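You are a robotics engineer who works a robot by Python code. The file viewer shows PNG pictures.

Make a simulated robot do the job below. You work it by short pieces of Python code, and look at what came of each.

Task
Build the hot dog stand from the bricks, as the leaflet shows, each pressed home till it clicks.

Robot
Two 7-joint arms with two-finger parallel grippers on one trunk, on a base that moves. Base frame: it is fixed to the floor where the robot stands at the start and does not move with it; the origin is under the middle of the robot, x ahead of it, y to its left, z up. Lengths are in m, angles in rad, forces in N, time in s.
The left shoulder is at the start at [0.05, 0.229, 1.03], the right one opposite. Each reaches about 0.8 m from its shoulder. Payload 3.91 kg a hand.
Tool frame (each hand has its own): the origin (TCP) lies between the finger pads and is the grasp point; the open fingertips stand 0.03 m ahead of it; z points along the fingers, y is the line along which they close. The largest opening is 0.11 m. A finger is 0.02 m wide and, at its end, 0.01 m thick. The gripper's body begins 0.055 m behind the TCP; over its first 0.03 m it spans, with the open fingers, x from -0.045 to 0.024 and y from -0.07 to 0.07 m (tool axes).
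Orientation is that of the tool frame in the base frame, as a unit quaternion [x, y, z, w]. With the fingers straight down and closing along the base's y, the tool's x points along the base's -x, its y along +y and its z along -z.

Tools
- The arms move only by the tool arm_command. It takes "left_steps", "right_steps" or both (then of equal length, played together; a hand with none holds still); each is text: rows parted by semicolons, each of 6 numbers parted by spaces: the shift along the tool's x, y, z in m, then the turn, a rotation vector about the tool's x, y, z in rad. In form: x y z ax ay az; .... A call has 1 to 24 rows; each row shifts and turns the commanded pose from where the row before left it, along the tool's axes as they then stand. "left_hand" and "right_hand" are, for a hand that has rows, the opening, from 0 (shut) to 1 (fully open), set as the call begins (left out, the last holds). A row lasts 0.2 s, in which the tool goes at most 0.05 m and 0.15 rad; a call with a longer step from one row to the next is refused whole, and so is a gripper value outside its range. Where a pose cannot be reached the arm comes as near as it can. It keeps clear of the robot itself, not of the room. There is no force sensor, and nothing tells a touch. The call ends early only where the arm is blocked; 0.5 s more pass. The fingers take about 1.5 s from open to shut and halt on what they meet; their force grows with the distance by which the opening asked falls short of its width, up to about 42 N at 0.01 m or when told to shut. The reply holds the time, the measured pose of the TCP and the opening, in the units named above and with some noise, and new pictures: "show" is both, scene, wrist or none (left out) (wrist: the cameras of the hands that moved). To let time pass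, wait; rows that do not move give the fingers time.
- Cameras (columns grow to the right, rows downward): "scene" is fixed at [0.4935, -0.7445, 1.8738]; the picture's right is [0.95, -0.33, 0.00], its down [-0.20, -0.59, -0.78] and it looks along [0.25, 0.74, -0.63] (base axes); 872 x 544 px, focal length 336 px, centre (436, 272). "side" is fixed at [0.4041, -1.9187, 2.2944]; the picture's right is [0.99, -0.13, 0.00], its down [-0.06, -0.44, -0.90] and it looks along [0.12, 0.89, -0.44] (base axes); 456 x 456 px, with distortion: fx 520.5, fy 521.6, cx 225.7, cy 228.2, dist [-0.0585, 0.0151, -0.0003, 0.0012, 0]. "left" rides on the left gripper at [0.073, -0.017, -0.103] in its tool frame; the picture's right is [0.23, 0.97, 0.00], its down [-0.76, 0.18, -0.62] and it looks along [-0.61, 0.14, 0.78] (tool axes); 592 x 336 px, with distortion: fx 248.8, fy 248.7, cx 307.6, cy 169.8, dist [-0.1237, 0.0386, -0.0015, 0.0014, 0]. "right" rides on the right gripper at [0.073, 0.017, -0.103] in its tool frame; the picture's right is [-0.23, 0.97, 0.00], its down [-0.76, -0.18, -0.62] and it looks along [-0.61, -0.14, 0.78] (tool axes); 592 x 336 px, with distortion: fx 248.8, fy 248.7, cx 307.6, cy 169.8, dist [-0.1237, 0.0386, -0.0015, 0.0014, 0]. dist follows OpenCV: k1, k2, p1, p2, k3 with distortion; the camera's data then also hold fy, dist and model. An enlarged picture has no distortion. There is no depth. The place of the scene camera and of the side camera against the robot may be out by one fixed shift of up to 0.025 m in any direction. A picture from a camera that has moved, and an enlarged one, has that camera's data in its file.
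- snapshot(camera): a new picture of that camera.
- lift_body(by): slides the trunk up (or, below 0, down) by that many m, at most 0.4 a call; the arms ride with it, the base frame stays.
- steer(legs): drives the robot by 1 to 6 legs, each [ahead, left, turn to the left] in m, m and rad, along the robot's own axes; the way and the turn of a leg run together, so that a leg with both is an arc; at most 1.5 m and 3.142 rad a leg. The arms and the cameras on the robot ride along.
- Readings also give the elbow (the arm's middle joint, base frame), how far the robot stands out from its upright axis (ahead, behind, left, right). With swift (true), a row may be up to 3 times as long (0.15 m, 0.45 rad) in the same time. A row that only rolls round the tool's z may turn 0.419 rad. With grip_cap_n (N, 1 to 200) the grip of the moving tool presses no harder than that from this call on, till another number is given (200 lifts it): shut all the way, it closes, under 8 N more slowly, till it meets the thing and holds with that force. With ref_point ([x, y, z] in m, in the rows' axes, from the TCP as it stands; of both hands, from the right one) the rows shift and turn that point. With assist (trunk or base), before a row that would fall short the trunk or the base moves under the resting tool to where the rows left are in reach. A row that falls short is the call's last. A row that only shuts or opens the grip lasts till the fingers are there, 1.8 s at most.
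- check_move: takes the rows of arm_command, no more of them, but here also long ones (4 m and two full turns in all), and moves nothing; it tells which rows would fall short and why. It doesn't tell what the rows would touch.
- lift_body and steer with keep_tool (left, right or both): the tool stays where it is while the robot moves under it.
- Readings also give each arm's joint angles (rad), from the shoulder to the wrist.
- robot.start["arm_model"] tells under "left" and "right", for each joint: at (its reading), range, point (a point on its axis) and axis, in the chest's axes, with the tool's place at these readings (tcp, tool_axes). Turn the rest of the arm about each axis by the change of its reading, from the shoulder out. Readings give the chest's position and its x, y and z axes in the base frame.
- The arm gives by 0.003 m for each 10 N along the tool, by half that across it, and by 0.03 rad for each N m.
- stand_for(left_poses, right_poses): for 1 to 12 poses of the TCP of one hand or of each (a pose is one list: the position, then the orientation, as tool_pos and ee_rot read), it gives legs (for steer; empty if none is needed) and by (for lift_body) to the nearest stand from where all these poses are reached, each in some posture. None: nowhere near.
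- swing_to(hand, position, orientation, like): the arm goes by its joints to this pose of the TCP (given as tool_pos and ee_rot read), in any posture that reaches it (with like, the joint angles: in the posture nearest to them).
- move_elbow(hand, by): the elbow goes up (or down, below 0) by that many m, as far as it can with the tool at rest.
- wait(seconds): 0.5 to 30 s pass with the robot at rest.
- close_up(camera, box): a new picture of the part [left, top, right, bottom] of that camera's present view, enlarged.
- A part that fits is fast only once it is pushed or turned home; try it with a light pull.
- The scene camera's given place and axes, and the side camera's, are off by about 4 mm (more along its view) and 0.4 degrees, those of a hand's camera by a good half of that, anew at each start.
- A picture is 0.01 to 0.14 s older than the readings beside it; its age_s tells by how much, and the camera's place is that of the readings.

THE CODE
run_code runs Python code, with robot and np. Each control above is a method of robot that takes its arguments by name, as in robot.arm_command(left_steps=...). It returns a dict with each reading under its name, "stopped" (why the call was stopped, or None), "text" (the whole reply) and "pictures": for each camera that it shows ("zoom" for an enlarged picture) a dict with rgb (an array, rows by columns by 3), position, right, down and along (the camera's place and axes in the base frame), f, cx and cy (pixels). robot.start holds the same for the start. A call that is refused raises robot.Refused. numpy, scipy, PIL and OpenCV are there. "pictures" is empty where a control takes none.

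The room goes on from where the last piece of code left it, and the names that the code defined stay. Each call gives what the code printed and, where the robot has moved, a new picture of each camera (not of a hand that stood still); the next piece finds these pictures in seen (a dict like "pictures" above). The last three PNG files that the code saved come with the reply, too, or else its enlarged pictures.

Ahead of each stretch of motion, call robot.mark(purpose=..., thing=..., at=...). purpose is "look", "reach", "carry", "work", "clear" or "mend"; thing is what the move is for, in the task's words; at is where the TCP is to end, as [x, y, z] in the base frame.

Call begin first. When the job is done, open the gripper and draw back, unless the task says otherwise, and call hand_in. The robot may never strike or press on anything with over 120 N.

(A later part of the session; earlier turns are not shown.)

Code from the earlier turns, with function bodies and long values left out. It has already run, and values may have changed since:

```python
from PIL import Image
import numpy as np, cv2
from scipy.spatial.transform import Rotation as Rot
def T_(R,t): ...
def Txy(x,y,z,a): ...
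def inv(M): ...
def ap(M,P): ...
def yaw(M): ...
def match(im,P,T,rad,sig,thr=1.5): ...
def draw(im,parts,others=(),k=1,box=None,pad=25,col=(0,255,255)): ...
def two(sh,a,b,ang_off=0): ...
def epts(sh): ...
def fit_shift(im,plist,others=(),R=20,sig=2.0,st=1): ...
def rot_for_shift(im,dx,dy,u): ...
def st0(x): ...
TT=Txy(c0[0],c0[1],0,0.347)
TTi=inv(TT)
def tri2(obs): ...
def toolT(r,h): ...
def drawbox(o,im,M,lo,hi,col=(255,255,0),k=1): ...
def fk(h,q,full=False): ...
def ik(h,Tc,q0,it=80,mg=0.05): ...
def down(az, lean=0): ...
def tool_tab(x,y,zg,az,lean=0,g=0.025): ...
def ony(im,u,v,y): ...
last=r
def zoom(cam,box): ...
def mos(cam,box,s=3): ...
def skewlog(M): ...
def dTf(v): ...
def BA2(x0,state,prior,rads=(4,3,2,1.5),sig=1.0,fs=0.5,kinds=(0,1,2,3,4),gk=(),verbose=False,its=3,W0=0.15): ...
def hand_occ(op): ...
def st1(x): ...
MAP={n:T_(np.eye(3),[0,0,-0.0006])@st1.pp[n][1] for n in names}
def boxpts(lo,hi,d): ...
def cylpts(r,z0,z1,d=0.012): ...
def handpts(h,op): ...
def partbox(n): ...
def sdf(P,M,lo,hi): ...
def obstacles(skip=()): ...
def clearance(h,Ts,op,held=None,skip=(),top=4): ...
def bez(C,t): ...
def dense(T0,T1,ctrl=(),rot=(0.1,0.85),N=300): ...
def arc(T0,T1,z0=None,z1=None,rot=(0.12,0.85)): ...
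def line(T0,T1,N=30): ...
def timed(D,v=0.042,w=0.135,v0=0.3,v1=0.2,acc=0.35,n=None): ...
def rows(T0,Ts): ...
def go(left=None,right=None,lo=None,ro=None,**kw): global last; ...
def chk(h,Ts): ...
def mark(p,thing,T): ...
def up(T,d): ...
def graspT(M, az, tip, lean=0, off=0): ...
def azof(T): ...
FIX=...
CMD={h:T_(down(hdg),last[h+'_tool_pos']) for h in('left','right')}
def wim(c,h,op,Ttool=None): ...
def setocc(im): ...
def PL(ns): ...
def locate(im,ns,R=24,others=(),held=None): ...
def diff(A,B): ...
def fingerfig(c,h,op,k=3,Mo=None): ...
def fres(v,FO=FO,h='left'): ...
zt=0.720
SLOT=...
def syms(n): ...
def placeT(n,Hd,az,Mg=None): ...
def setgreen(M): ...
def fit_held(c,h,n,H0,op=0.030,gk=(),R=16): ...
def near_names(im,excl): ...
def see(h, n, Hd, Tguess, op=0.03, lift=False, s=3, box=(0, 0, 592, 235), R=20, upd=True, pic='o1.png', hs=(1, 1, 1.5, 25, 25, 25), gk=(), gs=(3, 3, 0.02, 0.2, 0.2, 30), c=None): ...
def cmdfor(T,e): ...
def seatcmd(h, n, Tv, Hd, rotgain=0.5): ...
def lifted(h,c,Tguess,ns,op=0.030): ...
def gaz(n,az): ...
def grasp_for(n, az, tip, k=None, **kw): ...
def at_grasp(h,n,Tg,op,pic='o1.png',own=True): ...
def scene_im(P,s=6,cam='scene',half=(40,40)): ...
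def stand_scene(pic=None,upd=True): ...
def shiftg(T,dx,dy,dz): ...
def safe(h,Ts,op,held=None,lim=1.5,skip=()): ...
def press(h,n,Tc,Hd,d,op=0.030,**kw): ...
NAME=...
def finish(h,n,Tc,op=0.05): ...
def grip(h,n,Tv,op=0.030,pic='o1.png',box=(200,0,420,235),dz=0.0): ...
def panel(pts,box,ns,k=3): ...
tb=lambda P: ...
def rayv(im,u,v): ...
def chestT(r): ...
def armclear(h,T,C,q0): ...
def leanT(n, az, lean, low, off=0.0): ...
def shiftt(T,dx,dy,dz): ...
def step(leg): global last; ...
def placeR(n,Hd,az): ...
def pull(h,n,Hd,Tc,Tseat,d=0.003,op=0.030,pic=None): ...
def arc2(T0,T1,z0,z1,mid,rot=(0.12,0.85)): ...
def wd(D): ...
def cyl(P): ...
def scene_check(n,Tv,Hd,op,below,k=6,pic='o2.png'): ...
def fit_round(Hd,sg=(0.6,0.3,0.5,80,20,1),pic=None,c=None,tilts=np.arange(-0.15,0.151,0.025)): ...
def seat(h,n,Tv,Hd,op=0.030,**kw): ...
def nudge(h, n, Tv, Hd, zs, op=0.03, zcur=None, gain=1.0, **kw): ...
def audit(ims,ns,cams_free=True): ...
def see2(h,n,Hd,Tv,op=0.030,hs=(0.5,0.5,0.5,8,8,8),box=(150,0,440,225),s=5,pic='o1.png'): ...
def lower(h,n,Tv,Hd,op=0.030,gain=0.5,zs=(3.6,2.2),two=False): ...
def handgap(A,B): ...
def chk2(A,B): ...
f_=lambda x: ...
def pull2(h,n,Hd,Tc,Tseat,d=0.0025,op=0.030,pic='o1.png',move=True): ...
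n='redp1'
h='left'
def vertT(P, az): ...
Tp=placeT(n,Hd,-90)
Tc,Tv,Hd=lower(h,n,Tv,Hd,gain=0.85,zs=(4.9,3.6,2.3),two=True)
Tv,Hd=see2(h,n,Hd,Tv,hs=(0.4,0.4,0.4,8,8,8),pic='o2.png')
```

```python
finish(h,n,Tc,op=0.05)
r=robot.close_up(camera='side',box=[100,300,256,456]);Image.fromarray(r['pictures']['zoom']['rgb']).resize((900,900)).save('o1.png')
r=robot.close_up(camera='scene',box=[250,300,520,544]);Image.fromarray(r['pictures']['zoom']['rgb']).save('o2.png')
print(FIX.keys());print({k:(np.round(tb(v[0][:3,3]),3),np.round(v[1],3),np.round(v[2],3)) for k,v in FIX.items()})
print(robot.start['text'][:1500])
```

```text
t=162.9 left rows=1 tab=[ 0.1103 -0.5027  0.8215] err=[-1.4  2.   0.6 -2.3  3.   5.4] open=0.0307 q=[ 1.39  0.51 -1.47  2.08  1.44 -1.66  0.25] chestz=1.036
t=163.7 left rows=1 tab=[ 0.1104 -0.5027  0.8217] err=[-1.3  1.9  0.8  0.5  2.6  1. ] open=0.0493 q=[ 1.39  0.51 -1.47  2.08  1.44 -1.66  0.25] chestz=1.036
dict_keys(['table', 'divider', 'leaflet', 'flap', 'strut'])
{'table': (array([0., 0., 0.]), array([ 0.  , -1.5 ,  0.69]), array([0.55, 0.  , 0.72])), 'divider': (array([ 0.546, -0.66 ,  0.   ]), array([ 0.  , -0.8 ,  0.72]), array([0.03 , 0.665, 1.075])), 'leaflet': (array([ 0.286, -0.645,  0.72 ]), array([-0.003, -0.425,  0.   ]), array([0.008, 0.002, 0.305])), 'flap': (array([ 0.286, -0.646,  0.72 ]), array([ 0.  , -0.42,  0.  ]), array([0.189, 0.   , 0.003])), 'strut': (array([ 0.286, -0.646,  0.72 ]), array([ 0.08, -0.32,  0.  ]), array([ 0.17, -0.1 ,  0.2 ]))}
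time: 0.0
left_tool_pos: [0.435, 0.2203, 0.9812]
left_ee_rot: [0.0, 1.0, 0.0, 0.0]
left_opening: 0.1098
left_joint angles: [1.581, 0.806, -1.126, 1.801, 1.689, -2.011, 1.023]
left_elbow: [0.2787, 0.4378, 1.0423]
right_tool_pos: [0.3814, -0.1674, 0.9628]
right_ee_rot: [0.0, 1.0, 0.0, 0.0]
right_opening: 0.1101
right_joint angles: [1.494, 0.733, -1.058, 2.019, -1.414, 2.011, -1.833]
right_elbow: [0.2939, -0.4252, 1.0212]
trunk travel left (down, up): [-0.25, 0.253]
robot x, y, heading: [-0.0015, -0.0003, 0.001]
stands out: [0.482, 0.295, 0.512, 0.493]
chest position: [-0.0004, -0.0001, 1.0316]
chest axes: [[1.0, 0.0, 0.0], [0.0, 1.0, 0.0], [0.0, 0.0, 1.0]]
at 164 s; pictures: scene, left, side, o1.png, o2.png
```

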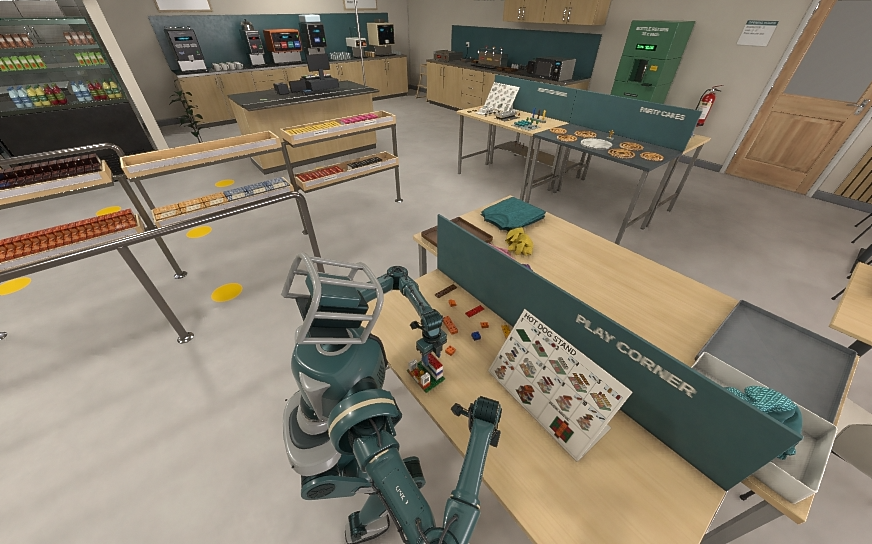

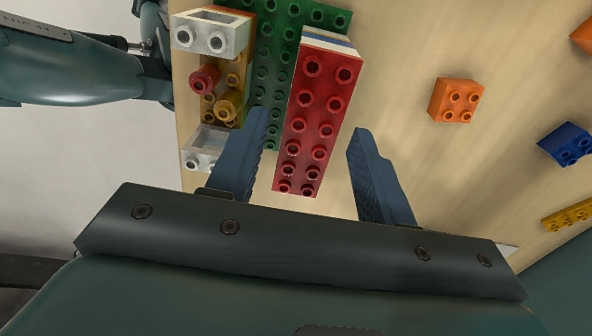

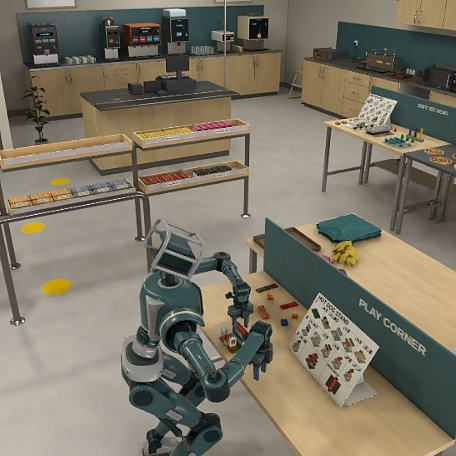

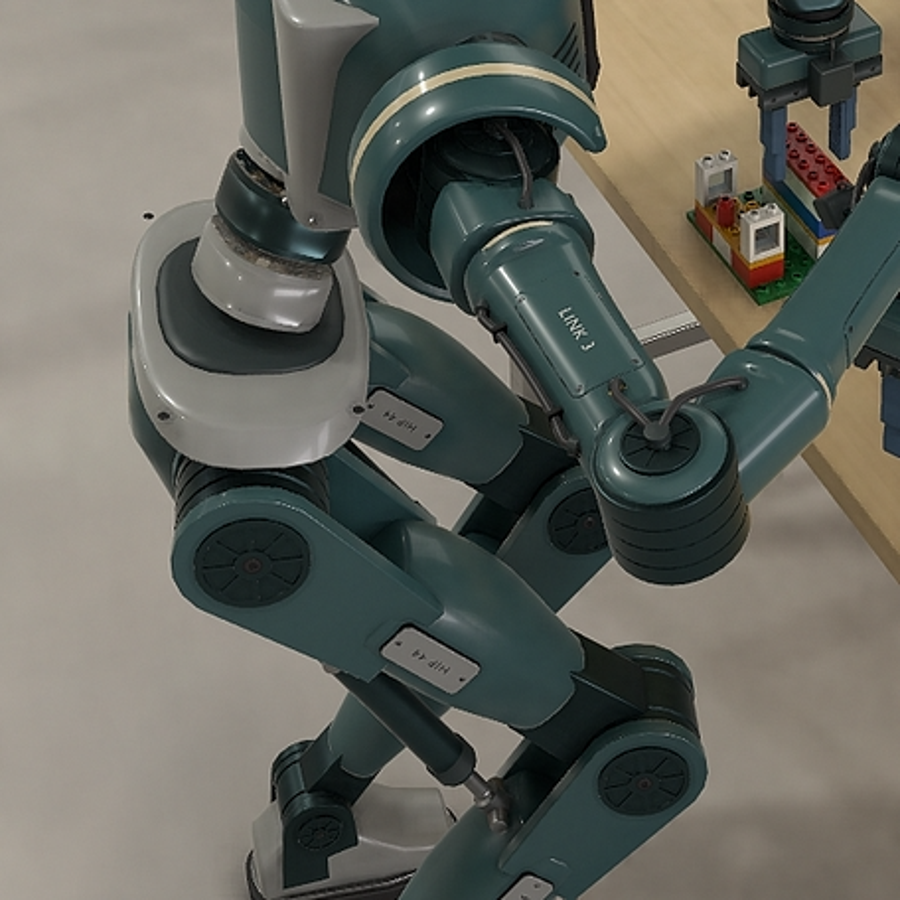

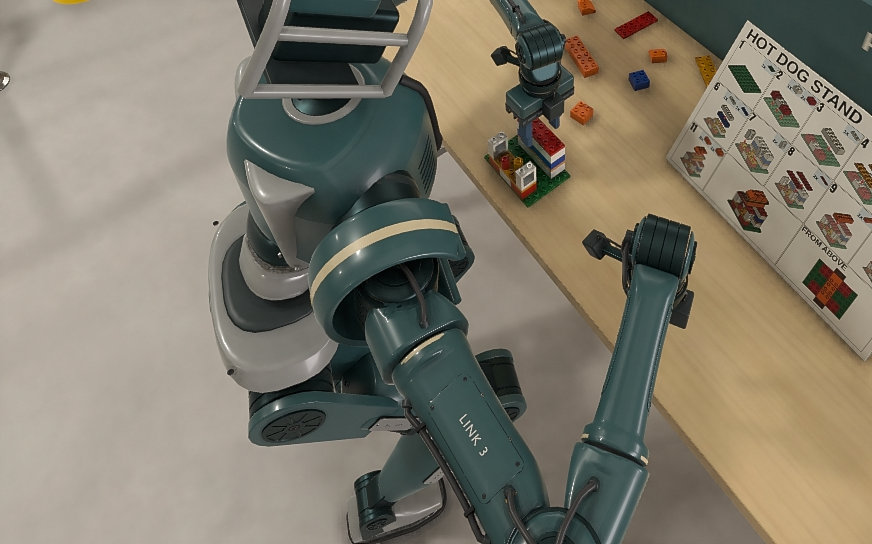

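```python
ps=robot.close_up(camera='side',box=[100,300,256,456])['pictures']['zoom'];pc=robot.close_up(camera='scene',box=[250,300,520,544])['pictures']['zoom']
print(ps['rgb'].shape,pc['rgb'].shape)
def ray(p,u,v): 
    d=np.array(p['along'])+np.array(p['right'])*(u-p['cx'])/p['f']+np.array(p['down'])*(v-p['cy'])/p['f'];return np.array(p['position']),d/np.linalg.norm(d)
def tri2(r1,r2):
    A_=np.zeros((3,3));b_=np.zeros(3)
    for o,d in(r1,r2): M=np.eye(3)-np.outer(d,d);A_+=M;b_+=M@o
    X=np.linalg.solve(A_,b_);return X,np.linalg.norm(np.cross(X-r1[0],r1[1]))
k=ps['rgb'].shape[0]/900;C=chestT(last)
for nm,a,b in[('back-left dot',(148,215),(215,222)),('back-right dot',(163,415),(230,372)),('front-right dot',(360,409),(334,345)),('right hip joint',(252,566),(293,424)),('hip plate',(430,660),(385,424)),('right knee',(643,783),(508,412)),('chest front',(600,60),(443,145))]:
    X,e=tri2(ray(ps,a[0]*k,a[1]*k),ray(pc,*b));print(nm,np.round(ap(inv(C),X)+[0,0,C[2,3]],3),round(e,3))
r=robot.close_up(camera='side',box=[170,320,250,400]);Image.fromarray(r['pictures']['zoom']['rgb']).resize((900,900)).save('o1.png')
```

```text
(456, 456, 3) (544, 872, 3)
back-left dot [-0.166  0.094  0.831] 0.006
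back-right dot [-0.166 -0.133  0.826] 0.005
front-right dot [-0.031 -0.157  0.828] 0.0
right hip joint [-0.115 -0.183  0.718] 0.003
hip plate [ 0.001 -0.197  0.615] 0.004
right knee [ 0.175 -0.199  0.45 ] 0.01
chest front [ 0.167 -0.068  1.041] 0.001
at 164 s; pictures: o1.png
```

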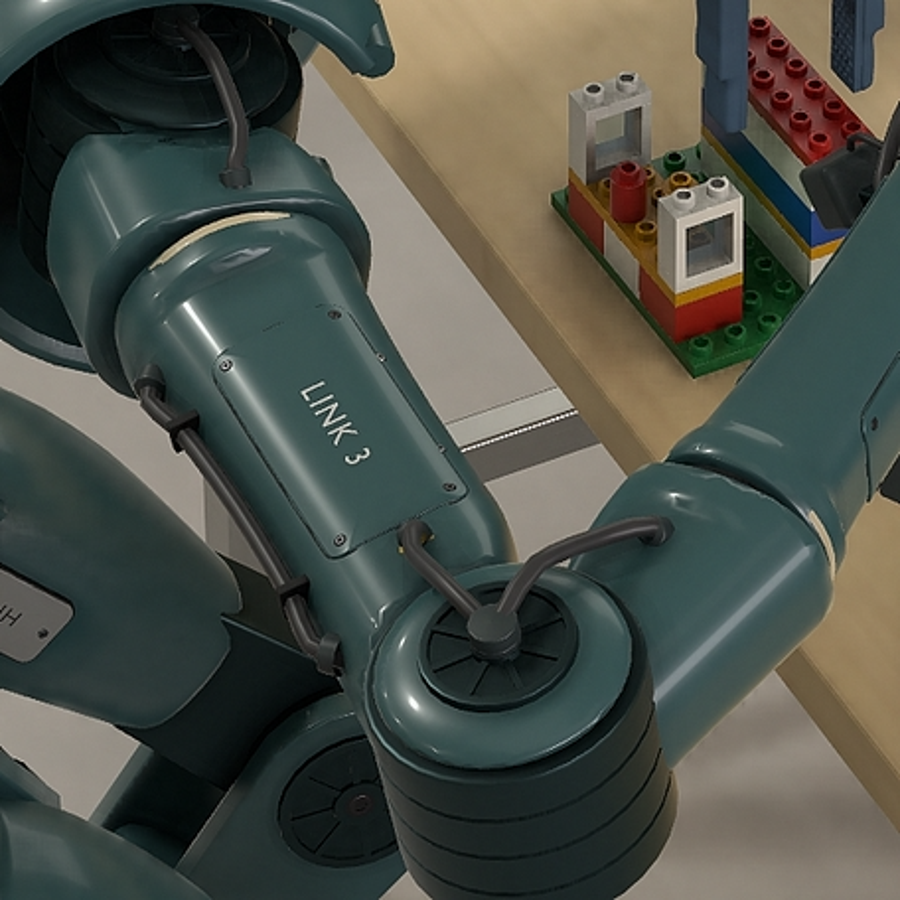

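```python
hp=handpts('left',0.046)
for k,v in hp.items(): print(k,np.round(v.min(0),3),np.round(v.max(0),3))
print(np.round(np.array([j['range'] for j in robot.start['arm_model']['left']['joints']]),2) if 'joints' in robot.start['arm_model']['left'] else robot.start['arm_model']['left'].keys())
y=np.degrees(yaw(TTi@MAP['yel3']))
for az in(60.1,-119.9):
  for lean in(-15,-10,-5,0,5,10,15):
    out=[]
    for off in(-0.024,-0.016,-0.008,0,0.008,0.016,0.024):
        T=leanT('yel3',az,lean,0.001,off);c=[x for x in clearance('left',[T],0.046,top=8) if x[0][1] not in('table','yel3')]
        out.append('%s/%s %.0f'%(c[0][0][0][:3],c[0][0][1][:4],c[0][1][0]))
    print(az,lean,'wrist',np.round(tb(ap(leanT('yel3',az,lean,0.001,0),[0,0,-0.19])),3),'off+',np.round(tb(leanT('yel3',az,lean,0.001,0.024)[:3,3])[:2],3),out)
```

```text
finger [-0.015 -0.041 -0.06 ] [0.015 0.041 0.03 ]
body [-0.045 -0.058 -0.122] [ 0.024  0.058 -0.055]
wrist [-0.055 -0.055 -0.235] [ 0.055  0.055 -0.115]
cam [ 0.03  -0.037 -0.14 ] [ 0.102  0.003 -0.093]
dict_keys(['at', 'range', 'point', 'axis', 'slides', 'tcp', 'tool_axes'])
60.1 -15 wrist [ 0.523 -0.514  0.936] off+ [ 0.511 -0.536] ['wri/divi -14', 'wri/divi -15', 'bod/divi -15', 'wri/divi -15', 'wri/divi -15', 'wri/divi -15', 'fin/divi -15']
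60.1 -10 wrist [ 0.514 -0.531  0.939] off+ [ 0.509 -0.538] ['wri/divi -12', 'wri/divi -15', 'bod/divi -15', 'bod/divi -14', 'wri/divi -15', 'bod/divi -15', 'bod/divi -15']
60.1 -5 wrist [ 0.504 -0.547  0.941] off+ [ 0.508 -0.541] ['bod/divi -5', 'bod/divi -9', 'bod/divi -13', 'bod/divi -15', 'bod/divi -15', 'bod/divi -15', 'bod/divi -15']
60.1 0 wrist [ 0.495 -0.564  0.941] off+ [ 0.507 -0.543] ['bod/divi 1', 'bod/divi -3', 'bod/divi -7', 'bod/divi -11', 'bod/divi -15', 'bod/divi -13', 'wri/divi -15']
60.1 5 wrist [ 0.485 -0.58   0.941] off+ [ 0.505 -0.545] ['bod/divi 4', 'bod/divi 0', 'bod/divi -3', 'bod/divi -7', 'bod/divi -11', 'bod/divi -15', 'bod/divi -13']
60.1 10 wrist [ 0.476 -0.597  0.939] off+ [ 0.504 -0.547] ['wri/leaf -4', 'wri/leaf -0', 'bod/divi 0', 'bod/divi -4', 'bod/divi -8', 'bod/divi -12', 'bod/divi -14']
60.1 15 wrist [ 0.466 -0.613  0.936] off+ [ 0.503 -0.55 ] ['wri/leaf -3', 'wri/leaf -5', 'wri/leaf -2', 'wri/leaf -1', 'bod/divi -4', 'bod/divi -8', 'bod/divi -12']
-119.9 -15 wrist [ 0.466 -0.613  0.936] off+ [ 0.479 -0.591] ['bod/divi -12', 'bod/divi -8', 'bod/divi -4', 'wri/leaf -1', 'wri/leaf -2', 'wri/leaf -5', 'wri/leaf -3']
-119.9 -10 wrist [ 0.476 -0.597  0.939] off+ [ 0.48  -0.589] ['bod/divi -14', 'bod/divi -12', 'bod/divi -8', 'bod/divi -4', 'bod/divi 0', 'wri/leaf -0', 'wri/leaf -4']
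-119.9 -5 wrist [ 0.485 -0.58   0.941] off+ [ 0.481 -0.587] ['bod/divi -13', 'bod/divi -15', 'bod/divi -11', 'bod/divi -7', 'bod/divi -3', 'bod/divi 0', 'bod/divi 4']
-119.9 0 wrist [ 0.495 -0.564  0.941] off+ [ 0.483 -0.584] ['wri/divi -15', 'bod/divi -13', 'bod/divi -15', 'bod/divi -11', 'bod/divi -7', 'bod/divi -3', 'bod/divi 1']
-119.9 5 wrist [ 0.504 -0.547  0.941] off+ [ 0.484 -0.582] ['cam/divi -15', 'bod/divi -15', 'bod/divi -15', 'bod/divi -15', 'bod/divi -13', 'bod/divi -9', 'bod/divi -5']
-119.9 10 wrist [ 0.514 -0.531  0.939] off+ [ 0.485 -0.58 ] ['bod/divi -15', 'bod/divi -15', 'wri/divi -15', 'cam/divi -15', 'bod/divi -15', 'wri/divi -15', 'wri/divi -12']
-119.9 15 wrist [ 0.523 -0.514  0.936] off+ [ 0.487 -0.578] ['fin/divi -15', 'cam/divi -15', 'wri/divi -15', 'wri/divi -15', 'bod/divi -15', 'wri/divi -15', 'wri/divi -14']
at 164 s; pictures: none, as the robot has not moved
```

```python
rg=np.array(robot.start['arm_model']['left']['range']);print(np.round(rg,2).tolist())
def slotT(nm,az,tip,off=0.0):
    M=MAP['green']@SLOT[nm];y=np.degrees(yaw(TTi@M));return graspT(M,round((az-y)/90)*90,tip,0,off)
POS=[('g redp2',grasp_for('redp2',-4,0.001)),('p redp2',slotT('redp2',-90,0.001)),('g or6',grasp_for('orange6',-104,0.007)),('p or6',slotT('orange6',0,0.007)),
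     ('g brown',grasp_for('brown',0,0.001)),('p brown',slotT('brown',0,0.001)),('g yel3',grasp_for('yel3',-120,0.001,off=0.033)),('p yel3',slotT('yel3',0,0.001,0.033)),
     ('g or22',grasp_for('orange22',12,0.007)),('p or22',slotT('orange22',0,0.007)),('g sl1',grasp_for('slope1',-22,0.003)),('p sl1',slotT('slope1',0,0.003)),('g sl2',grasp_for('slope2',-123,0.003)),('p sl2',slotT('slope2',0,0.003))]
print(clearance('left',[POS[6][1]],0.046,top=8));print(clearance('left',[POS[12][1]],0.046,top=5));print(clearance('left',[POS[4][1]],0.046,top=5));print(clearance('left',[POS[0][1]],0.046,top=5))
q0=np.array(last['left_joint angles'])
for ax in[(-0.167,-0.347,-45),(-0.19,-0.31,-55),(-0.19,-0.335,-55)]:
    C=TT@Txy(ax[0],ax[1],1.035,np.radians(ax[2]));q=q0.copy();print(ax,np.round(tb(ap(C,[0.05,0.229,0])),3))
    for nm,T in POS:
        q,e,d,cl=armclear('left',T,C,q);cam=ap(inv(C)@T,hp['cam']);
        print('  ',nm,np.round(q,2),'err',np.round(e,4),'d %.3f'%d,'margin %.2f'%np.min(np.minimum(q-rg[:,0],rg[:,1]-q)),cl,'cam ahead %.3f'%cam[:,0].min())
```

```text
[[-1.15, 2.97], [-0.4, 2.57], [-2.57, 2.57], [0.03, 2.51], [-2.86, 2.86], [-2.01, 2.01], [-3.0, 3.0]]
[(('finger', 'table'), (1.0, 0)), (('body', 'divider'), (5.2, 0)), (('finger', 'yel3'), (7.0, 0)), (('wrist', 'divider'), (12.9, 0)), (('cam', 'divider'), (14.5, 0)), (('wrist', 'leaflet'), (15.3, 0)), (('finger', 'divider'), (24.4, 0)), (('finger', 'flap'), (46.7, 0))]
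[(('finger', 'table'), (3.0, 0)), (('finger', 'slope2'), (7.0, 0)), (('finger', 'blue22'), (34.8, 0)), (('body', 'divider'), (35.6, 0)), (('finger', 'yel3'), (38.4, 0))]
[(('finger', 'table'), (1.0, 0)), (('finger', 'brown'), (7.0, 0)), (('wrist', 'divider'), (30.6, 0)), (('body', 'divider'), (40.4, 0)), (('finger', 'slope1'), (41.7, 0))]
[(('finger', 'table'), (1.0, 0)), (('finger', 'redp2'), (7.0, 0)), (('wrist', 'divider'), (15.0, 0)), (('body', 'divider'), (23.2, 0)), (('finger', 'slope2'), (37.0, 0))]
(-0.167, -0.347, -45) [ 0.03  -0.22   1.035]
   g redp2 [ 1.22  1.16 -1.39  1.46  1.45 -1.42  1.01] err 0.0001 d 0.480 margin 0.59 [(('fore', 'divider'), 25)] cam ahead 0.393
   p redp2 [ 1.33  0.39 -1.46  2.3   1.42 -1.73  1.11] err 0.0 d 0.287 margin 0.22 [(('fore', 'redp1'), 150)] cam ahead 0.166
   g or6 [ 1.23  1.32 -1.5   2.1   1.37 -1.39 -0.24] err 0.0 d 0.339 margin 0.42 [(('fore', 'orange6'), 159)] cam ahead 0.277
   p or6 [ 1.32  0.48 -1.38  2.29  1.44 -1.77  2.57] err 0.0 d 0.290 margin 0.23 [(('fore', 'redp1'), 161)] cam ahead 0.214
   g brown [ 1.09  1.67 -1.44  1.65  1.59 -1.22  0.77] err 0.0001 d 0.444 margin 0.78 [(('fore', 'divider'), 41)] cam ahead 0.249
   p brown [ 1.3   0.47 -1.32  2.29  1.47 -1.82  2.57] err 0.0 d 0.289 margin 0.18 [(('upper', 'orange6'), 161)] cam ahead 0.214
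   g yel3 [ 1.36  0.41 -1.43  0.66  1.41 -1.46 -1.06] err 0.0 d 0.590 margin 0.55 [(('fore', 'divider'), 23)] cam ahead 0.567
   p yel3 [ 1.33  0.57 -1.3   2.26  1.5  -1.81  2.45] err 0.0 d 0.297 margin 0.20 [(('upper', 'divider'), 163)] cam ahead 0.237
   g or22 [ 1.13  0.89 -1.37  2.1   1.26 -1.58  2.18] err 0.0001 d 0.338 margin 0.41 [(('fore', 'redp1'), 133)] cam ahead 0.316
   p or22 [ 1.33  0.46 -1.27  2.28  1.53 -1.86  2.59] err 0.0 d 0.290 margin 0.15 [(('upper', 'orange6'), 168)] cam ahead 0.214
   g sl1 [ 1.    1.53 -1.28  1.8   1.48 -1.31  0.69] err 0.0 d 0.410 margin 0.70 [(('fore', 'divider'), 75)] cam ahead 0.268
   p sl1 [ 1.27  0.54 -1.22  2.26  1.5  -1.88  2.46] err 0.0002 d 0.297 margin 0.12 [(('upper', 'orange6'), 158)] cam ahead 0.236
   g sl2 [ 1.21  0.93 -1.32  1.4   1.37 -1.5  -0.91] err 0.0002 d 0.492 margin 0.51 [(('fore', 'divider'), 53)] cam ahead 0.460
   p sl2 [ 1.26  0.34 -1.25  2.3   1.49 -1.92  2.69] err 0.0 d 0.286 margin 0.08 [(('upper', 'orange6'), 146)] cam ahead 0.192
(-0.19, -0.31, -55) [ 0.026 -0.22   1.035]
   g redp2 [ 1.2   1.33 -1.41  1.44  1.51 -1.36  1.01] err 0.0001 d 0.484 margin 0.64 [(('fore', 'divider'), 25)] cam ahead 0.366
   p redp2 [ 1.33  0.58 -1.43  2.29  1.42 -1.71  1.09] err 0.0 d 0.288 margin 0.22 [(('fore', 'redp1'), 152)] cam ahead 0.192
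   g or6 [ 1.19  1.49 -1.47  2.08  1.4  -1.34 -0.24] err 0.0 d 0.343 margin 0.43 [(('fore', 'orange6'), 159)] cam ahead 0.247
   p or6 [ 1.32  0.67 -1.36  2.28  1.46 -1.74  2.55] err 0.0 d 0.291 margin 0.23 [(('fore', 'redp1'), 164)] cam ahead 0.255
   g brown [ 1.09  1.82 -1.52  1.63  1.67 -1.15  0.75] err 0.0001 d 0.448 margin 0.74 [(('fore', 'divider'), 41)] cam ahead 0.203
   p brown [ 1.27  0.65 -1.26  2.28  1.47 -1.82  2.56] err 0.0 d 0.291 margin 0.19 [(('upper', 'orange6'), 162)] cam ahead 0.255
   g yel3 [ 1.34  0.56 -1.36  0.62  1.39 -1.46 -1.09] err 0.0 d 0.593 margin 0.54 [(('fore', 'divider'), 23)] cam ahead 0.538
   p yel3 [ 1.29  0.75 -1.24  2.25  1.5  -1.81  2.44] err 0.0 d 0.299 margin 0.20 [(('upper', 'divider'), 166)] cam ahead 0.274
   g or22 [ 1.08  1.06 -1.3   2.09  1.29 -1.55  2.18] err 0.0001 d 0.341 margin 0.43 [(('fore', 'redp1'), 133)] cam ahead 0.337
   p or22 [ 1.29  0.63 -1.21  2.28  1.52 -1.86  2.57] err 0.0 d 0.292 margin 0.14 [(('upper', 'orange6'), 167)] cam ahead 0.255
   g sl1 [ 0.93  1.7  -1.29  1.79  1.57 -1.2   0.68] err 0.0 d 0.414 margin 0.73 [(('fore', 'divider'), 75)] cam ahead 0.231
   p sl1 [ 1.21  0.71 -1.12  2.25  1.49 -1.9   2.44] err 0.0 d 0.299 margin 0.11 [(('upper', 'orange6'), 154)] cam ahead 0.273
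   g sl2 [ 1.11  1.08 -1.2   1.38  1.37 -1.49 -0.92] err 0.0002 d 0.496 margin 0.51 [(('fore', 'divider'), 53)] cam ahead 0.419
   p sl2 [ 1.21  0.51 -1.16  2.29  1.48 -1.95  2.68] err 0.0 d 0.288 margin 0.06 [(('upper', 'orange6'), 141)] cam ahead 0.237
(-0.19, -0.335, -55) [ 0.026 -0.245  1.035]
   g redp2 [ 1.19  1.39 -1.42  1.48  1.52 -1.34  0.98] err 0.0001 d 0.477 margin 0.67 [(('fore', 'divider'), 25)] cam ahead 0.346
   p redp2 [ 1.31  0.62 -1.43  2.38  1.42 -1.72  1.13] err 0.0 d 0.263 margin 0.13 [(('fore', 'redp1'), 151)] cam ahead 0.172
   g or6 [ 1.16  1.57 -1.48  2.12  1.4  -1.3  -0.28] err 0.0001 d 0.332 margin 0.39 [(('fore', 'orange6'), 159)] cam ahead 0.226
   p or6 [ 1.31  0.73 -1.36  2.37  1.46 -1.74  2.58] err 0.0 d 0.267 margin 0.14 [(('fore', 'redp1'), 165)] cam ahead 0.235
   g brown [ 1.1   1.87 -1.56  1.61  1.7  -1.13  0.68] err 0.0001 d 0.451 margin 0.70 [(('fore', 'divider'), 41)] cam ahead 0.182
   p brown [ 1.25  0.7  -1.24  2.37  1.48 -1.83  2.59] err 0.0 d 0.266 margin 0.14 [(('upper', 'orange6'), 160)] cam ahead 0.235
   g yel3 [ 1.31  0.68 -1.34  0.79  1.38 -1.48 -1.03] err 0.0 d 0.578 margin 0.53 [(('fore', 'divider'), 23)] cam ahead 0.517
   p yel3 [ 1.26  0.81 -1.21  2.34  1.51 -1.81  2.46] err 0.0 d 0.275 margin 0.17 [(('upper', 'divider'), 162)] cam ahead 0.254
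   g or22 [ 1.03  1.14 -1.27  2.16  1.28 -1.53  2.17] err 0.0001 d 0.323 margin 0.35 [(('fore', 'redp1'), 133)] cam ahead 0.317
   p or22 [ 1.26  0.69 -1.17  2.37  1.54 -1.88  2.6 ] err 0.0 d 0.267 margin 0.13 [(('upper', 'orange6'), 163)] cam ahead 0.235
   g sl1 [ 0.89  1.76 -1.3   1.8   1.6  -1.15  0.63] err 0.0 d 0.412 margin 0.72 [(('fore', 'divider'), 75)] cam ahead 0.211
   p sl1 [ 1.16  0.76 -1.07  2.34  1.5  -1.92  2.46] err 0.0 d 0.275 margin 0.09 [(('upper', 'orange6'), 147)] cam ahead 0.253
   g sl2 [ 1.04  1.15 -1.13  1.44  1.37 -1.49 -0.93] err 0.0 d 0.485 margin 0.51 [(('fore', 'divider'), 52)] cam ahead 0.399
   p sl2 [ 1.19  0.55 -1.14  2.38  1.5  -1.96  2.72] err 0.0 d 0.263 margin 0.05 [(('upper', 'orange6'), 137)] cam ahead 0.217
at 164 s; pictures: none, as the robot has not moved
```

```python
import linecache
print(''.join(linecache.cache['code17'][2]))
C0=chestT(last);C0f=Txy(*C0[:2,3],0,yaw(C0));C1f=TT@Txy(-0.183,-0.335,0,np.radians(-52))
D=inv(C0f)@C1f;th=yaw(D);V=np.array([[np.sin(th),-(1-np.cos(th))],[1-np.cos(th),np.sin(th)]])/th
leg=list(np.linalg.solve(V,D[:2,3]))+[th];print(D[:2,3],leg)
def along(s):
    t=th*s+1e-9;Vs=np.array([[np.sin(t),-(1-np.cos(t))],[1-np.cos(t),np.sin(t)]])/t;p=Vs@(np.array(leg[:2])*s);return C0f@Txy(p[0],p[1],0,t)@inv(C0f)
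Tl=vertT([0.135,-0.44,0.93],-75)
for s in np.linspace(0,1,6):
    M=along(s);print(np.round(tb((M@C0)[:3,3]),3),np.round(tb((M@Tl)[:3,3]),3),round(azof(M@Tl)),np.round(tb((M@CMD['right'])[:3,3]),3),'chest front',np.round(tb(ap(M@C0,[0.167,0,0])),3),'thigh',np.round(tb(ap(M@C0,[0.0,0.18,0]))[:2],3))
print(clearance('left',[along(s)@Tl for s in np.linspace(0,1,8)],0.05));print(clearance('right',[along(s)@CMD['right'] for s in np.linspace(0,1,8)],0.05))
```

```text
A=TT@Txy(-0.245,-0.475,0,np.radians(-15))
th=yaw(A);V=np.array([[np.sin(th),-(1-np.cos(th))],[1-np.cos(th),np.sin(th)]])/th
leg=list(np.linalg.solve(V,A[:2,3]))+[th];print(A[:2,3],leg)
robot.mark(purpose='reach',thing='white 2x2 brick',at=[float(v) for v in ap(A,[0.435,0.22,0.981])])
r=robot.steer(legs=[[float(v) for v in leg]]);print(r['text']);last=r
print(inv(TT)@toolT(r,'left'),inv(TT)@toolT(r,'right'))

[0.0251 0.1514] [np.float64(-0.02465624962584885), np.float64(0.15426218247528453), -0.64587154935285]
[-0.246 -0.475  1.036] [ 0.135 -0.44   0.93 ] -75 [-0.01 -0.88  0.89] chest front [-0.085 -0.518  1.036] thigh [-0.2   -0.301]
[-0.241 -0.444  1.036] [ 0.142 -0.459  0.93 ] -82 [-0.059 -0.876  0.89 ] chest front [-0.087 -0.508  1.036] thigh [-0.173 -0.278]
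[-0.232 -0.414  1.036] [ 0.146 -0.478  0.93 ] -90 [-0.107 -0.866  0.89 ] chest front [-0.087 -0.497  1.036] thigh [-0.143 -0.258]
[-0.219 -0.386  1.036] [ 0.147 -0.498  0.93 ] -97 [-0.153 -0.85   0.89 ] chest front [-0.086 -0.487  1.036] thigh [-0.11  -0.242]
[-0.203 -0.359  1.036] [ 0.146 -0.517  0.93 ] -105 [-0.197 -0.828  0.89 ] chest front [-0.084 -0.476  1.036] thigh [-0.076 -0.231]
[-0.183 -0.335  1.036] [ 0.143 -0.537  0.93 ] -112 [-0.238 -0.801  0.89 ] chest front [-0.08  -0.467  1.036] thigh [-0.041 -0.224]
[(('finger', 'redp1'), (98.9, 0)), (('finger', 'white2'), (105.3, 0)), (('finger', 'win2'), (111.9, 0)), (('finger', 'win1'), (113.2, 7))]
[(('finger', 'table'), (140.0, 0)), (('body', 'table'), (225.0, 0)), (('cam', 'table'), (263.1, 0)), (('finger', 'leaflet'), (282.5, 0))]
at 164 s; pictures: none, as the robot has not moved
```

```python
Tl=vertT([0.155,-0.41,0.915],-62)
A=timed(dense(CMD['left'],Tl,[up(CMD['left'],0.075)[:3,3]]*2,(0.35,1.0)),v1=0.4);print(len(A),clearance('left',A,0.05))
if chk('left',A) is not False:
    mark('clear',NAME['redp1'],Tl);go(left=A)
    mark('reach',NAME['redp2'],along(1)@Tl)
    r=step(leg)
    S_=ap(chestT(last),[0.05,0.229,0]);print(tb(S_))
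    stand_scene('o1.png')
```

```text
7 [(('finger', 'redp1'), (11.9, 0)), (('finger', 'white2'), (17.3, 0)), (('finger', 'win2'), (28.9, 0)), (('finger', 'win1'), (29.8, 0))]
every row is in reach
t=165.5 left rows=7 tab=[ 0.1541 -0.4086  0.9146] err=[-0.9  1.4 -0.4 -6.   5.2  3.1] open=0.0493 q=[ 1.58  0.83 -1.34  2.12  1.71 -1.77  0.48] chestz=1.0351
time: 171.8
left_tool_pos: [0.7926, 0.0304, 0.915]
left_ee_rot: [0.603, 0.798, -0.001, -0.001]
 stopped in leg 1: the robot was blocked (the scanner: something stands in the base's way); the commanded pose is now the measured one
left read-cmd [-0.13  1.44  0.    0.59  2.77  1.51]
right read-cmd [-1.19  0.59  1.1   2.2   3.89 -3.4 ]
robot [-0.1946 -0.3504  1.0346] -47.12060299277996
[ 0.0073 -0.2312  1.0346]
stand by scene camera [-1.17 -0.66 -4.51] {'green': (467, 0.26), 'white22': (64, 0.4), 'redB': (118, 0.23), 'redA': (65, 0.29), 'white1': (206, 0.17), 'yel1': (180, 0.32), 'yel2': (237, 0.25), 'yelR': (125, 0.31), 'redR': (148, 0.36), 'blue': (206, 0.27), 'white2': (206, 0.44), 'win1': (194, 0.28), 'win2': (190, 0.29), 'redp1': (420, 0.49)}
at 172 s; pictures: scene, right, left, side, o1.png
```

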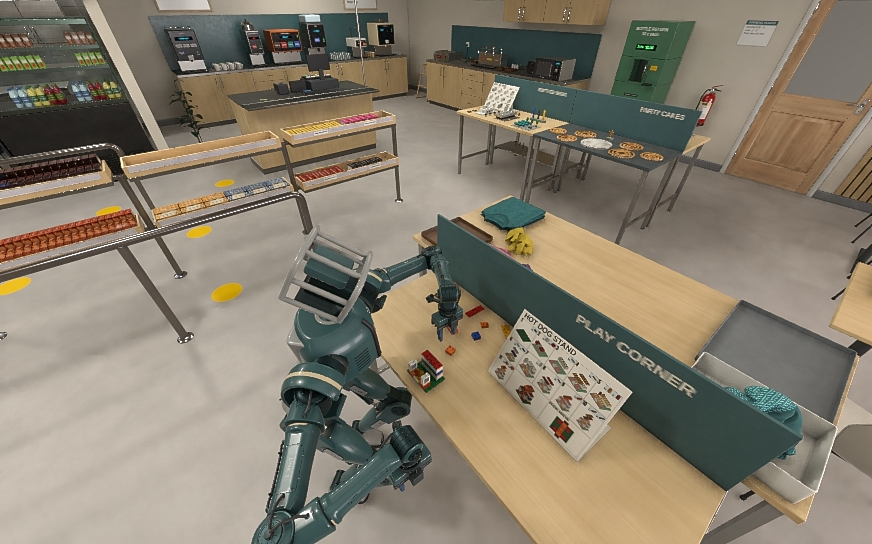

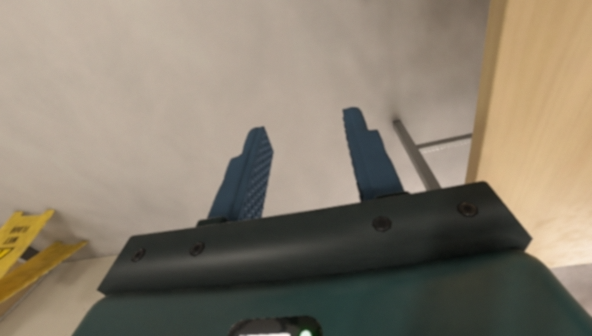

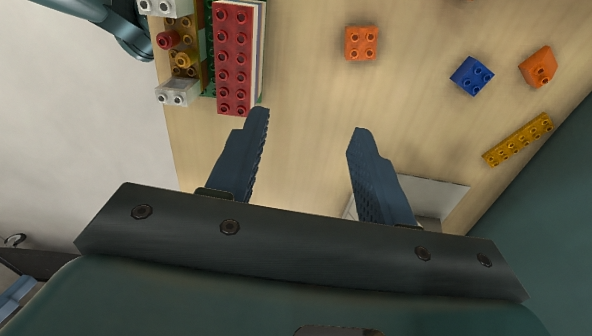

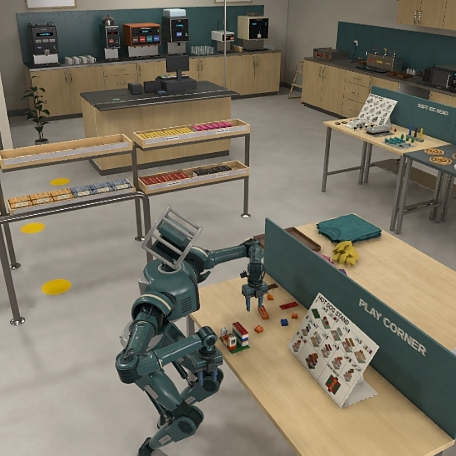

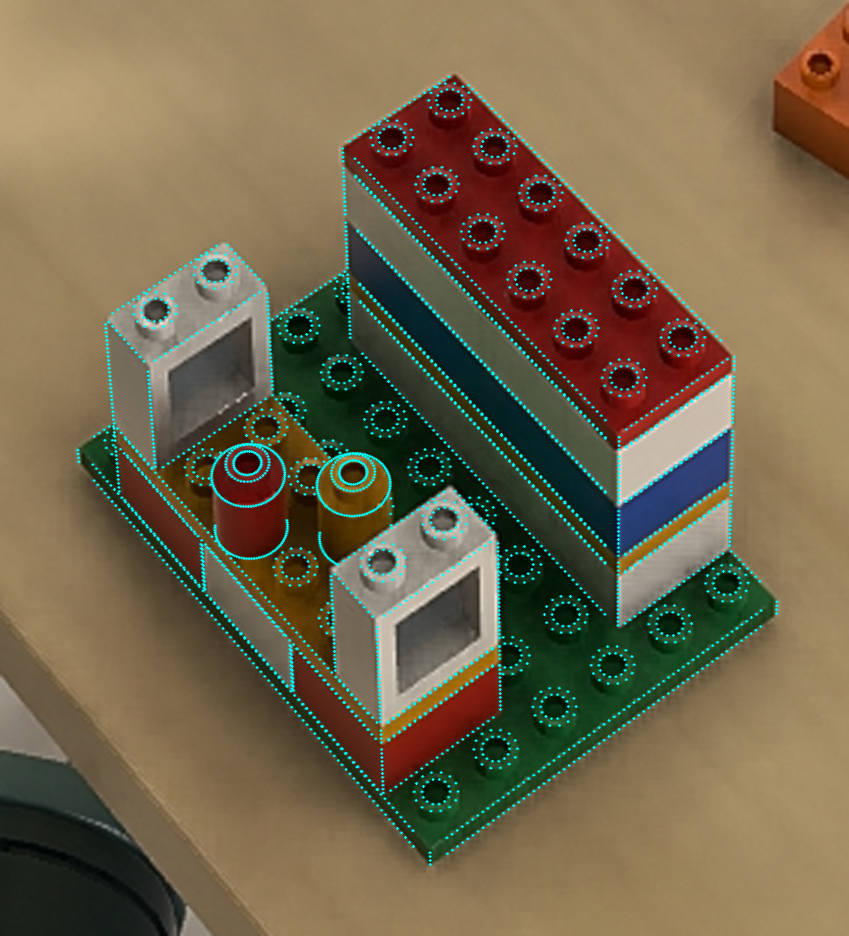

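```python
print(last['text'])
c=mos('left',(0,0,592,235),3);im=wim(c,'left',0.05,CMD['left']);ns=near_names(im,[]);print(ns)
Tv=locate(im,ns,others=[]);print('vis-cmd',diff(Tv,CMD['left']),'vis-read',diff(Tv,toolT(last,'left')))
Image.fromarray(draw(im,PL(ns))).save('o1.png')
C=chestT(last);q=np.array(last['left_joint angles'])
for nm,T in POS:
    q,e,d,cl=armclear('left',T,C,q);cam=ap(inv(C)@T,hp['cam']);
    print('  ',nm,np.round(q,2),'err',np.round(e,4),'d %.3f'%d,'margin %.2f'%np.min(np.minimum(q-rg[:,0],rg[:,1]-q)),cl,'cam ahead %.3f'%cam[:,0].min())
r=robot.close_up(camera='side',box=[110,290,260,440]);Image.fromarray(r['pictures']['zoom']['rgb']).resize((900,900)).save('o2.png')
r=robot.close_up(camera='scene',box=[300,300,460,460]);Image.fromarray(r['pictures']['zoom']['rgb']).save('o3.png')
```

```text
time: 171.8
left_tool_pos: [0.7926, 0.0304, 0.915]
left_ee_rot: [0.603, 0.798, -0.001, -0.001]
left_opening: 0.0493
left_joint angles: [1.585, 0.833, -1.34, 2.119, 1.709, -1.768, 0.482]
left_elbow: [0.8347, 0.3208, 1.0392]
right_tool_pos: [0.531, -0.3951, 0.8911]
right_ee_rot: [0.591, 0.807, -0.001, -0.002]
right_opening: 0.0457
right_joint angles: [1.421, 1.417, -1.234, 2.231, -1.471, 1.737, -1.536]
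right_elbow: [0.2471, -0.4751, 1.0313]
trunk travel left (down, up): [-0.255, 0.248]
robot x, y, heading: [0.3878, 0.0538, -0.477]
stands out: [0.428, 0.295, 0.509, 0.597]
chest position: [0.3875, 0.0516, 1.0346]
chest axes: [[0.8891, -0.4577, 0.0], [0.4577, 0.8891, 0.0], [0.0, 0.0, 1.0]]
stopped in leg 1: the robot was blocked (the scanner: something stands in the base's way); the commanded pose is now the measured one
['green', 'blue', 'white1', 'white2', 'yel1', 'yel2', 'redp1', 'redA', 'redB', 'white22', 'orange22', 'blue22', 'win1', 'win2', 'slope2', 'redR', 'yel3', 'yelR']
locate 0.61 -2.0 2.0 {'green': (227, 0.26), 'blue': (190, 0.25), 'white1': (180, 0.21), 'white2': (184, 0.35), 'yel1': (164, 0.23), 'yel2': (300, 0.25), 'redp1': (561, 0.34), 'redA': (51, 0.39), 'redB': (65, 0.32), 'white22': (65, 0.4), 'orange22': (247, 0.48), 'blue22': (255, 0.36), 'win1': (223, 0.35), 'win2': (96, 0.55), 'slope2': (161, 0.32), 'redR': (204, 0.28), 'yel3': (488, 0.38), 'yelR': (188, 0.57)} sd [0.08 0.13 0.06 0.5  0.22 0.18]
vis-cmd [ 1.83  1.01 -0.27 -1.7   5.89  0.79] vis-read [ 1.96 -0.43 -0.27 -2.29  3.13 -0.72]
   g redp2 [ 1.28  1.19 -1.48  1.36  1.5  -1.38  0.93] err 0.0 d 0.499 margin 0.63 [(('fore', 'divider'), 25)] cam ahead 0.396
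   p redp2 [ 1.39  0.53 -1.5   2.33  1.44 -1.66  1.05] err 0.0 d 0.279 margin 0.19 [(('fore', 'redp1'), 157)] cam ahead 0.179
   g or6 [ 1.29  1.39 -1.56  2.04  1.4  -1.36 -0.32] err 0.0 d 0.354 margin 0.48 [(('fore', 'orange6'), 159)] cam ahead 0.278
   p or6 [ 1.39  0.63 -1.44  2.31  1.48 -1.69  2.5 ] err 0.0 d 0.284 margin 0.21 [(('fore', 'redp1'), 169)] cam ahead 0.230
   g brown [ 1.21  1.67 -1.55  1.53  1.62 -1.24  0.68] err 0.0001 d 0.467 margin 0.77 [(('fore', 'divider'), 41)] cam ahead 0.247
   p brown [ 1.38  0.62 -1.38  2.31  1.51 -1.74  2.5 ] err 0.0 d 0.284 margin 0.21 [(('fore', 'redp1'), 177)] cam ahead 0.230
   g yel3 [ 1.39  0.41 -1.47  0.5   1.46 -1.44 -1.18] err 0.0001 d 0.601 margin 0.47 [(('fore', 'divider'), 23)] cam ahead 0.569
   p yel3 [ 1.41  0.71 -1.37  2.27  1.54 -1.72  2.38] err 0.0 d 0.294 margin 0.24 [(('upper', 'divider'), 176)] cam ahead 0.252
   g or22 [ 1.21  0.99 -1.45  2.08  1.31 -1.51  2.11] err 0.0 d 0.344 margin 0.44 [(('fore', 'redp1'), 133)] cam ahead 0.329
   p or22 [ 1.41  0.61 -1.33  2.3   1.57 -1.77  2.51] err 0.0 d 0.285 margin 0.21 [(('upper', 'divider'), 183)] cam ahead 0.230
   g sl1 [ 1.13  1.55 -1.41  1.71  1.52 -1.29  0.6 ] err 0.0 d 0.431 margin 0.72 [(('fore', 'divider'), 75)] cam ahead 0.268
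   p sl1 [ 1.36  0.7  -1.29  2.27  1.54 -1.79  2.38] err 0.0002 d 0.294 margin 0.22 [(('upper', 'divider'), 178)] cam ahead 0.252
   g sl2 [ 1.26  0.97 -1.39  1.32  1.42 -1.46 -0.99] err 0.0002 d 0.507 margin 0.55 [(('fore', 'divider'), 53)] cam ahead 0.459
   p sl2 [ 1.35  0.5  -1.3   2.33  1.54 -1.82  2.63] err 0.0 d 0.278 margin 0.19 [(('fore', 'redp1'), 176)] cam ahead 0.209
at 172 s; pictures: o1.png, o2.png, o3.png
```

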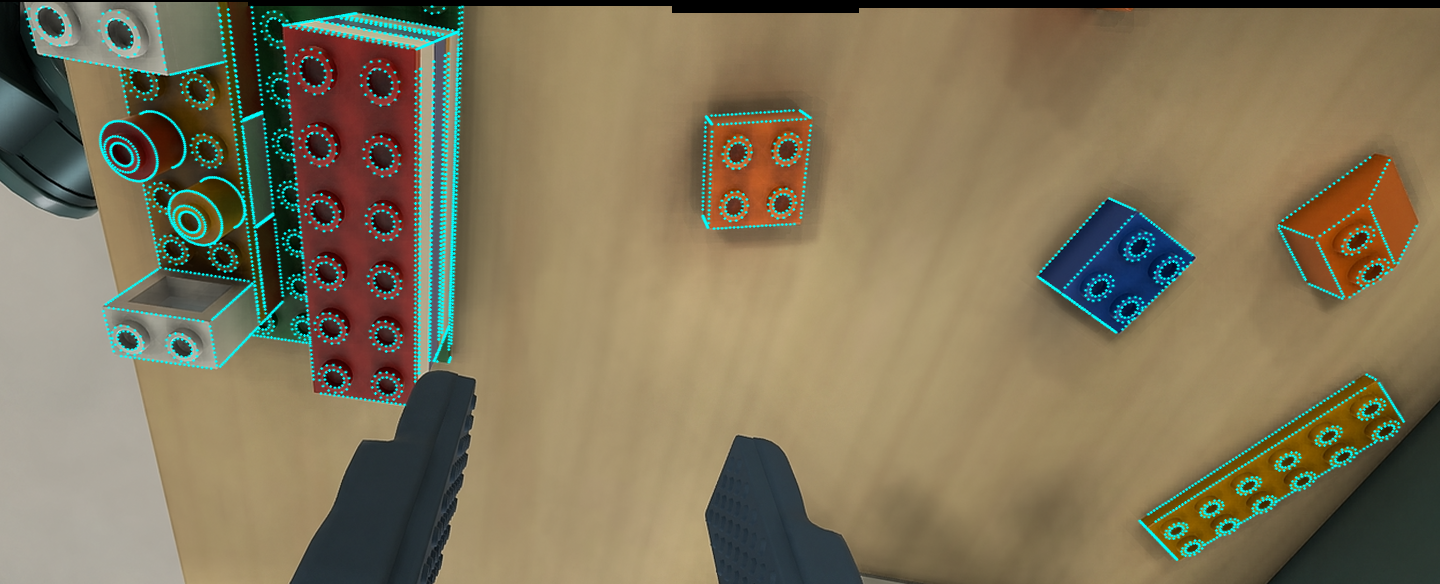

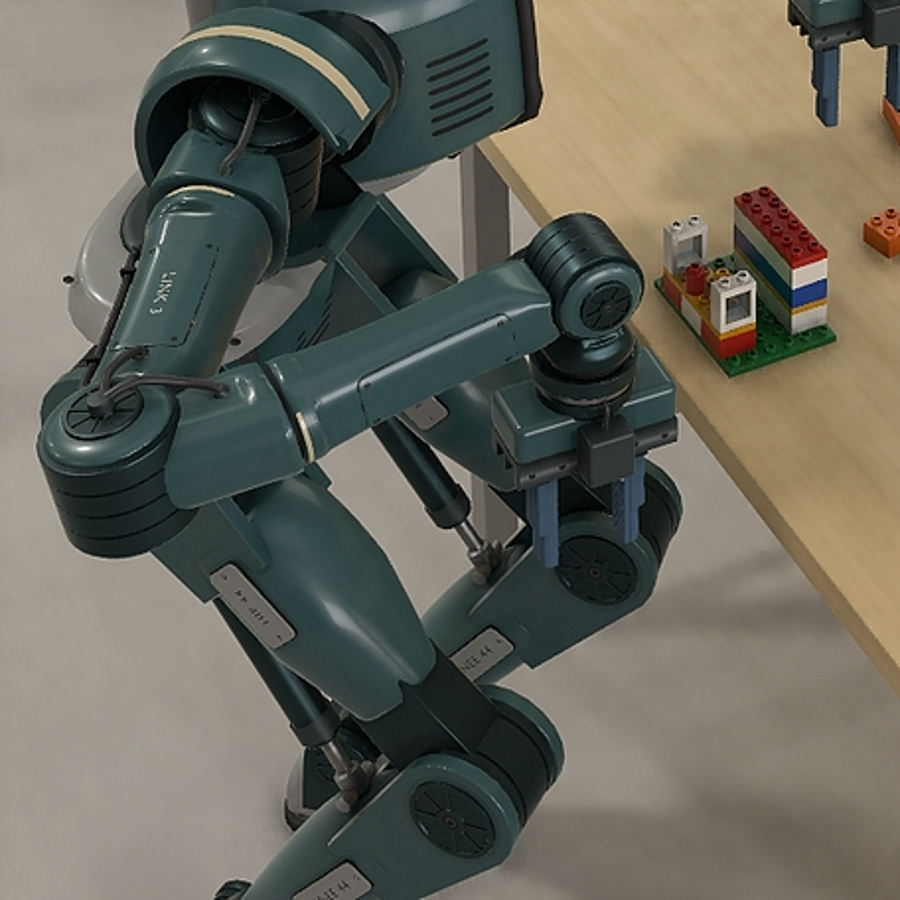

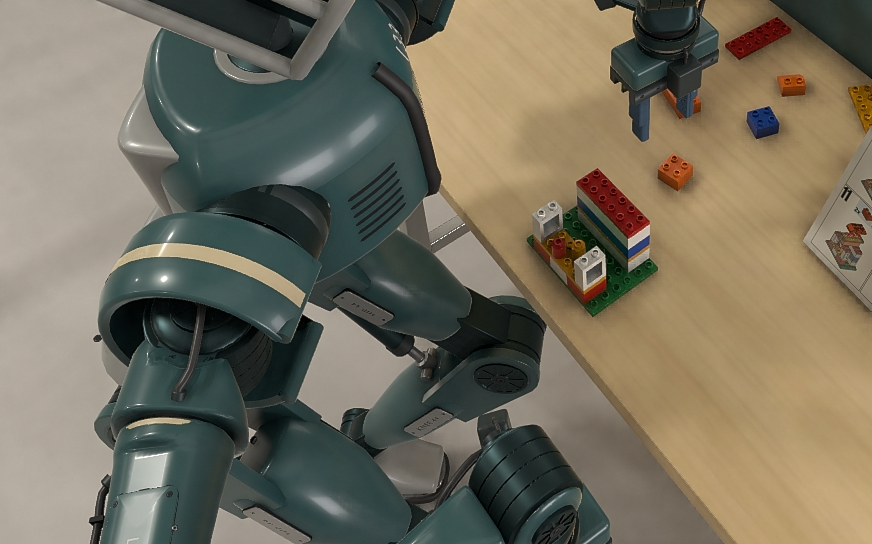

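```python
def adj(T,d):
    d=np.array(d)*1e-3;R_=Rot.from_rotvec(TT[:3,:3]@d[3:]).as_matrix();return T_(R_@T[:3,:3],T[:3,3]+TT[:3,:3]@d[:3])
T_old=CMD['left'].copy();CMD['left']=adj(T_old,[0.5,1.0,-0.4,-1.5,3.3,0.3]);print(diff(CMD['left'],T_old));CMD['right']=toolT(last,'right')
n='redp2';h='left'
Tg=grasp_for(n,-4,0.0035)
A=timed(dense(CMD[h],Tg,[up(Tg,0.12)[:3,3]]*2,(0.0,0.8)),v0=0.4);print(len(A),np.round(wd(A),3))
if safe(h,A,0.05):
    mark('reach',NAME[n],Tg);go(left=A,lo=0.05)
    Tv=at_grasp(h,n,Tg,0.05);print('tip over table',(Tv[2,3]-0.03-zt)*1e3)
```

```text
[ 0.5  1.  -0.4 -1.5  3.3  0.3]
17 [0.337 0.345 0.358 0.375 0.394 0.412 0.427 0.44  0.452 0.462 0.47  0.477 0.484 0.489 0.493 0.496 0.498]
clear 17 [(('finger', 'table'), (3.5, 47)), (('finger', 'redp2'), (9.0, 46)), (('wrist', 'divider'), (15.0, 47)), (('body', 'divider'), (23.2, 47)), (('finger', 'slope2'), (35.2, 47))]
at 172 s; pictures: scene, side
```

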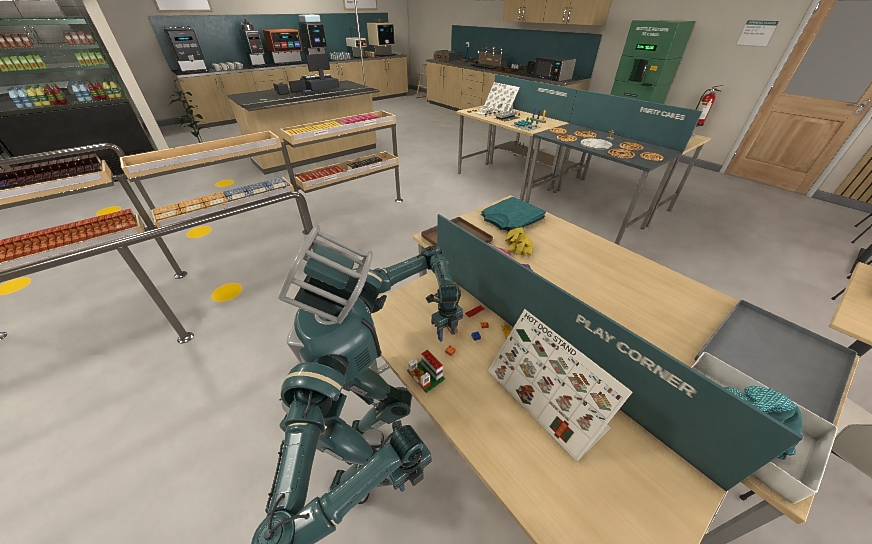

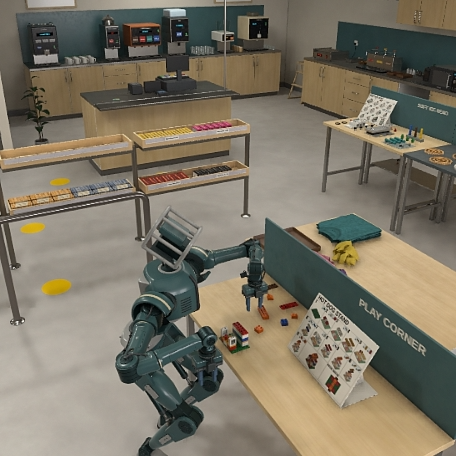

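```python
t=robot.check_move(left_steps=rows(CMD[h],A))['text'];print(t)
if 'every row is in reach' in t:
    mark('reach',NAME[n],Tg);go(left=A,lo=0.05)
    Tv=at_grasp(h,n,Tg,0.05);print('tip over table',(Tv[2,3]-0.03-zt)*1e3)
```

```text
every row is in reach
t=175.6 left rows=17 tab=[ 0.4764 -0.3707  0.7536] err=[-0.4  0.4  0.1 -6.3 -0.7 -0.1] open=0.0493 q=[ 1.26  1.2  -1.44  1.37  1.49 -1.39  0.93] chestz=1.0348
locate 0.54 -2.0 -2.0 {'redp2': (563, 0.28), 'brown': (134, 0.67), 'slope1': (48, 0.69), 'slope2': (146, 0.6), 'yel3': (273, 0.31)} sd [0.05 0.11 0.04 0.72 0.26 0.16]
 vis-target [ 0.42  0.64 -0.22 -2.49  1.6   4.16] vis-cmd [ 0.42  0.64 -0.22 -2.49  1.6   4.16] vis-read [ 0.79  0.2  -0.32  3.79  2.34  4.28]
tip over table 3.282298456456778
at 176 s; pictures: scene, left, side, o1.png
```

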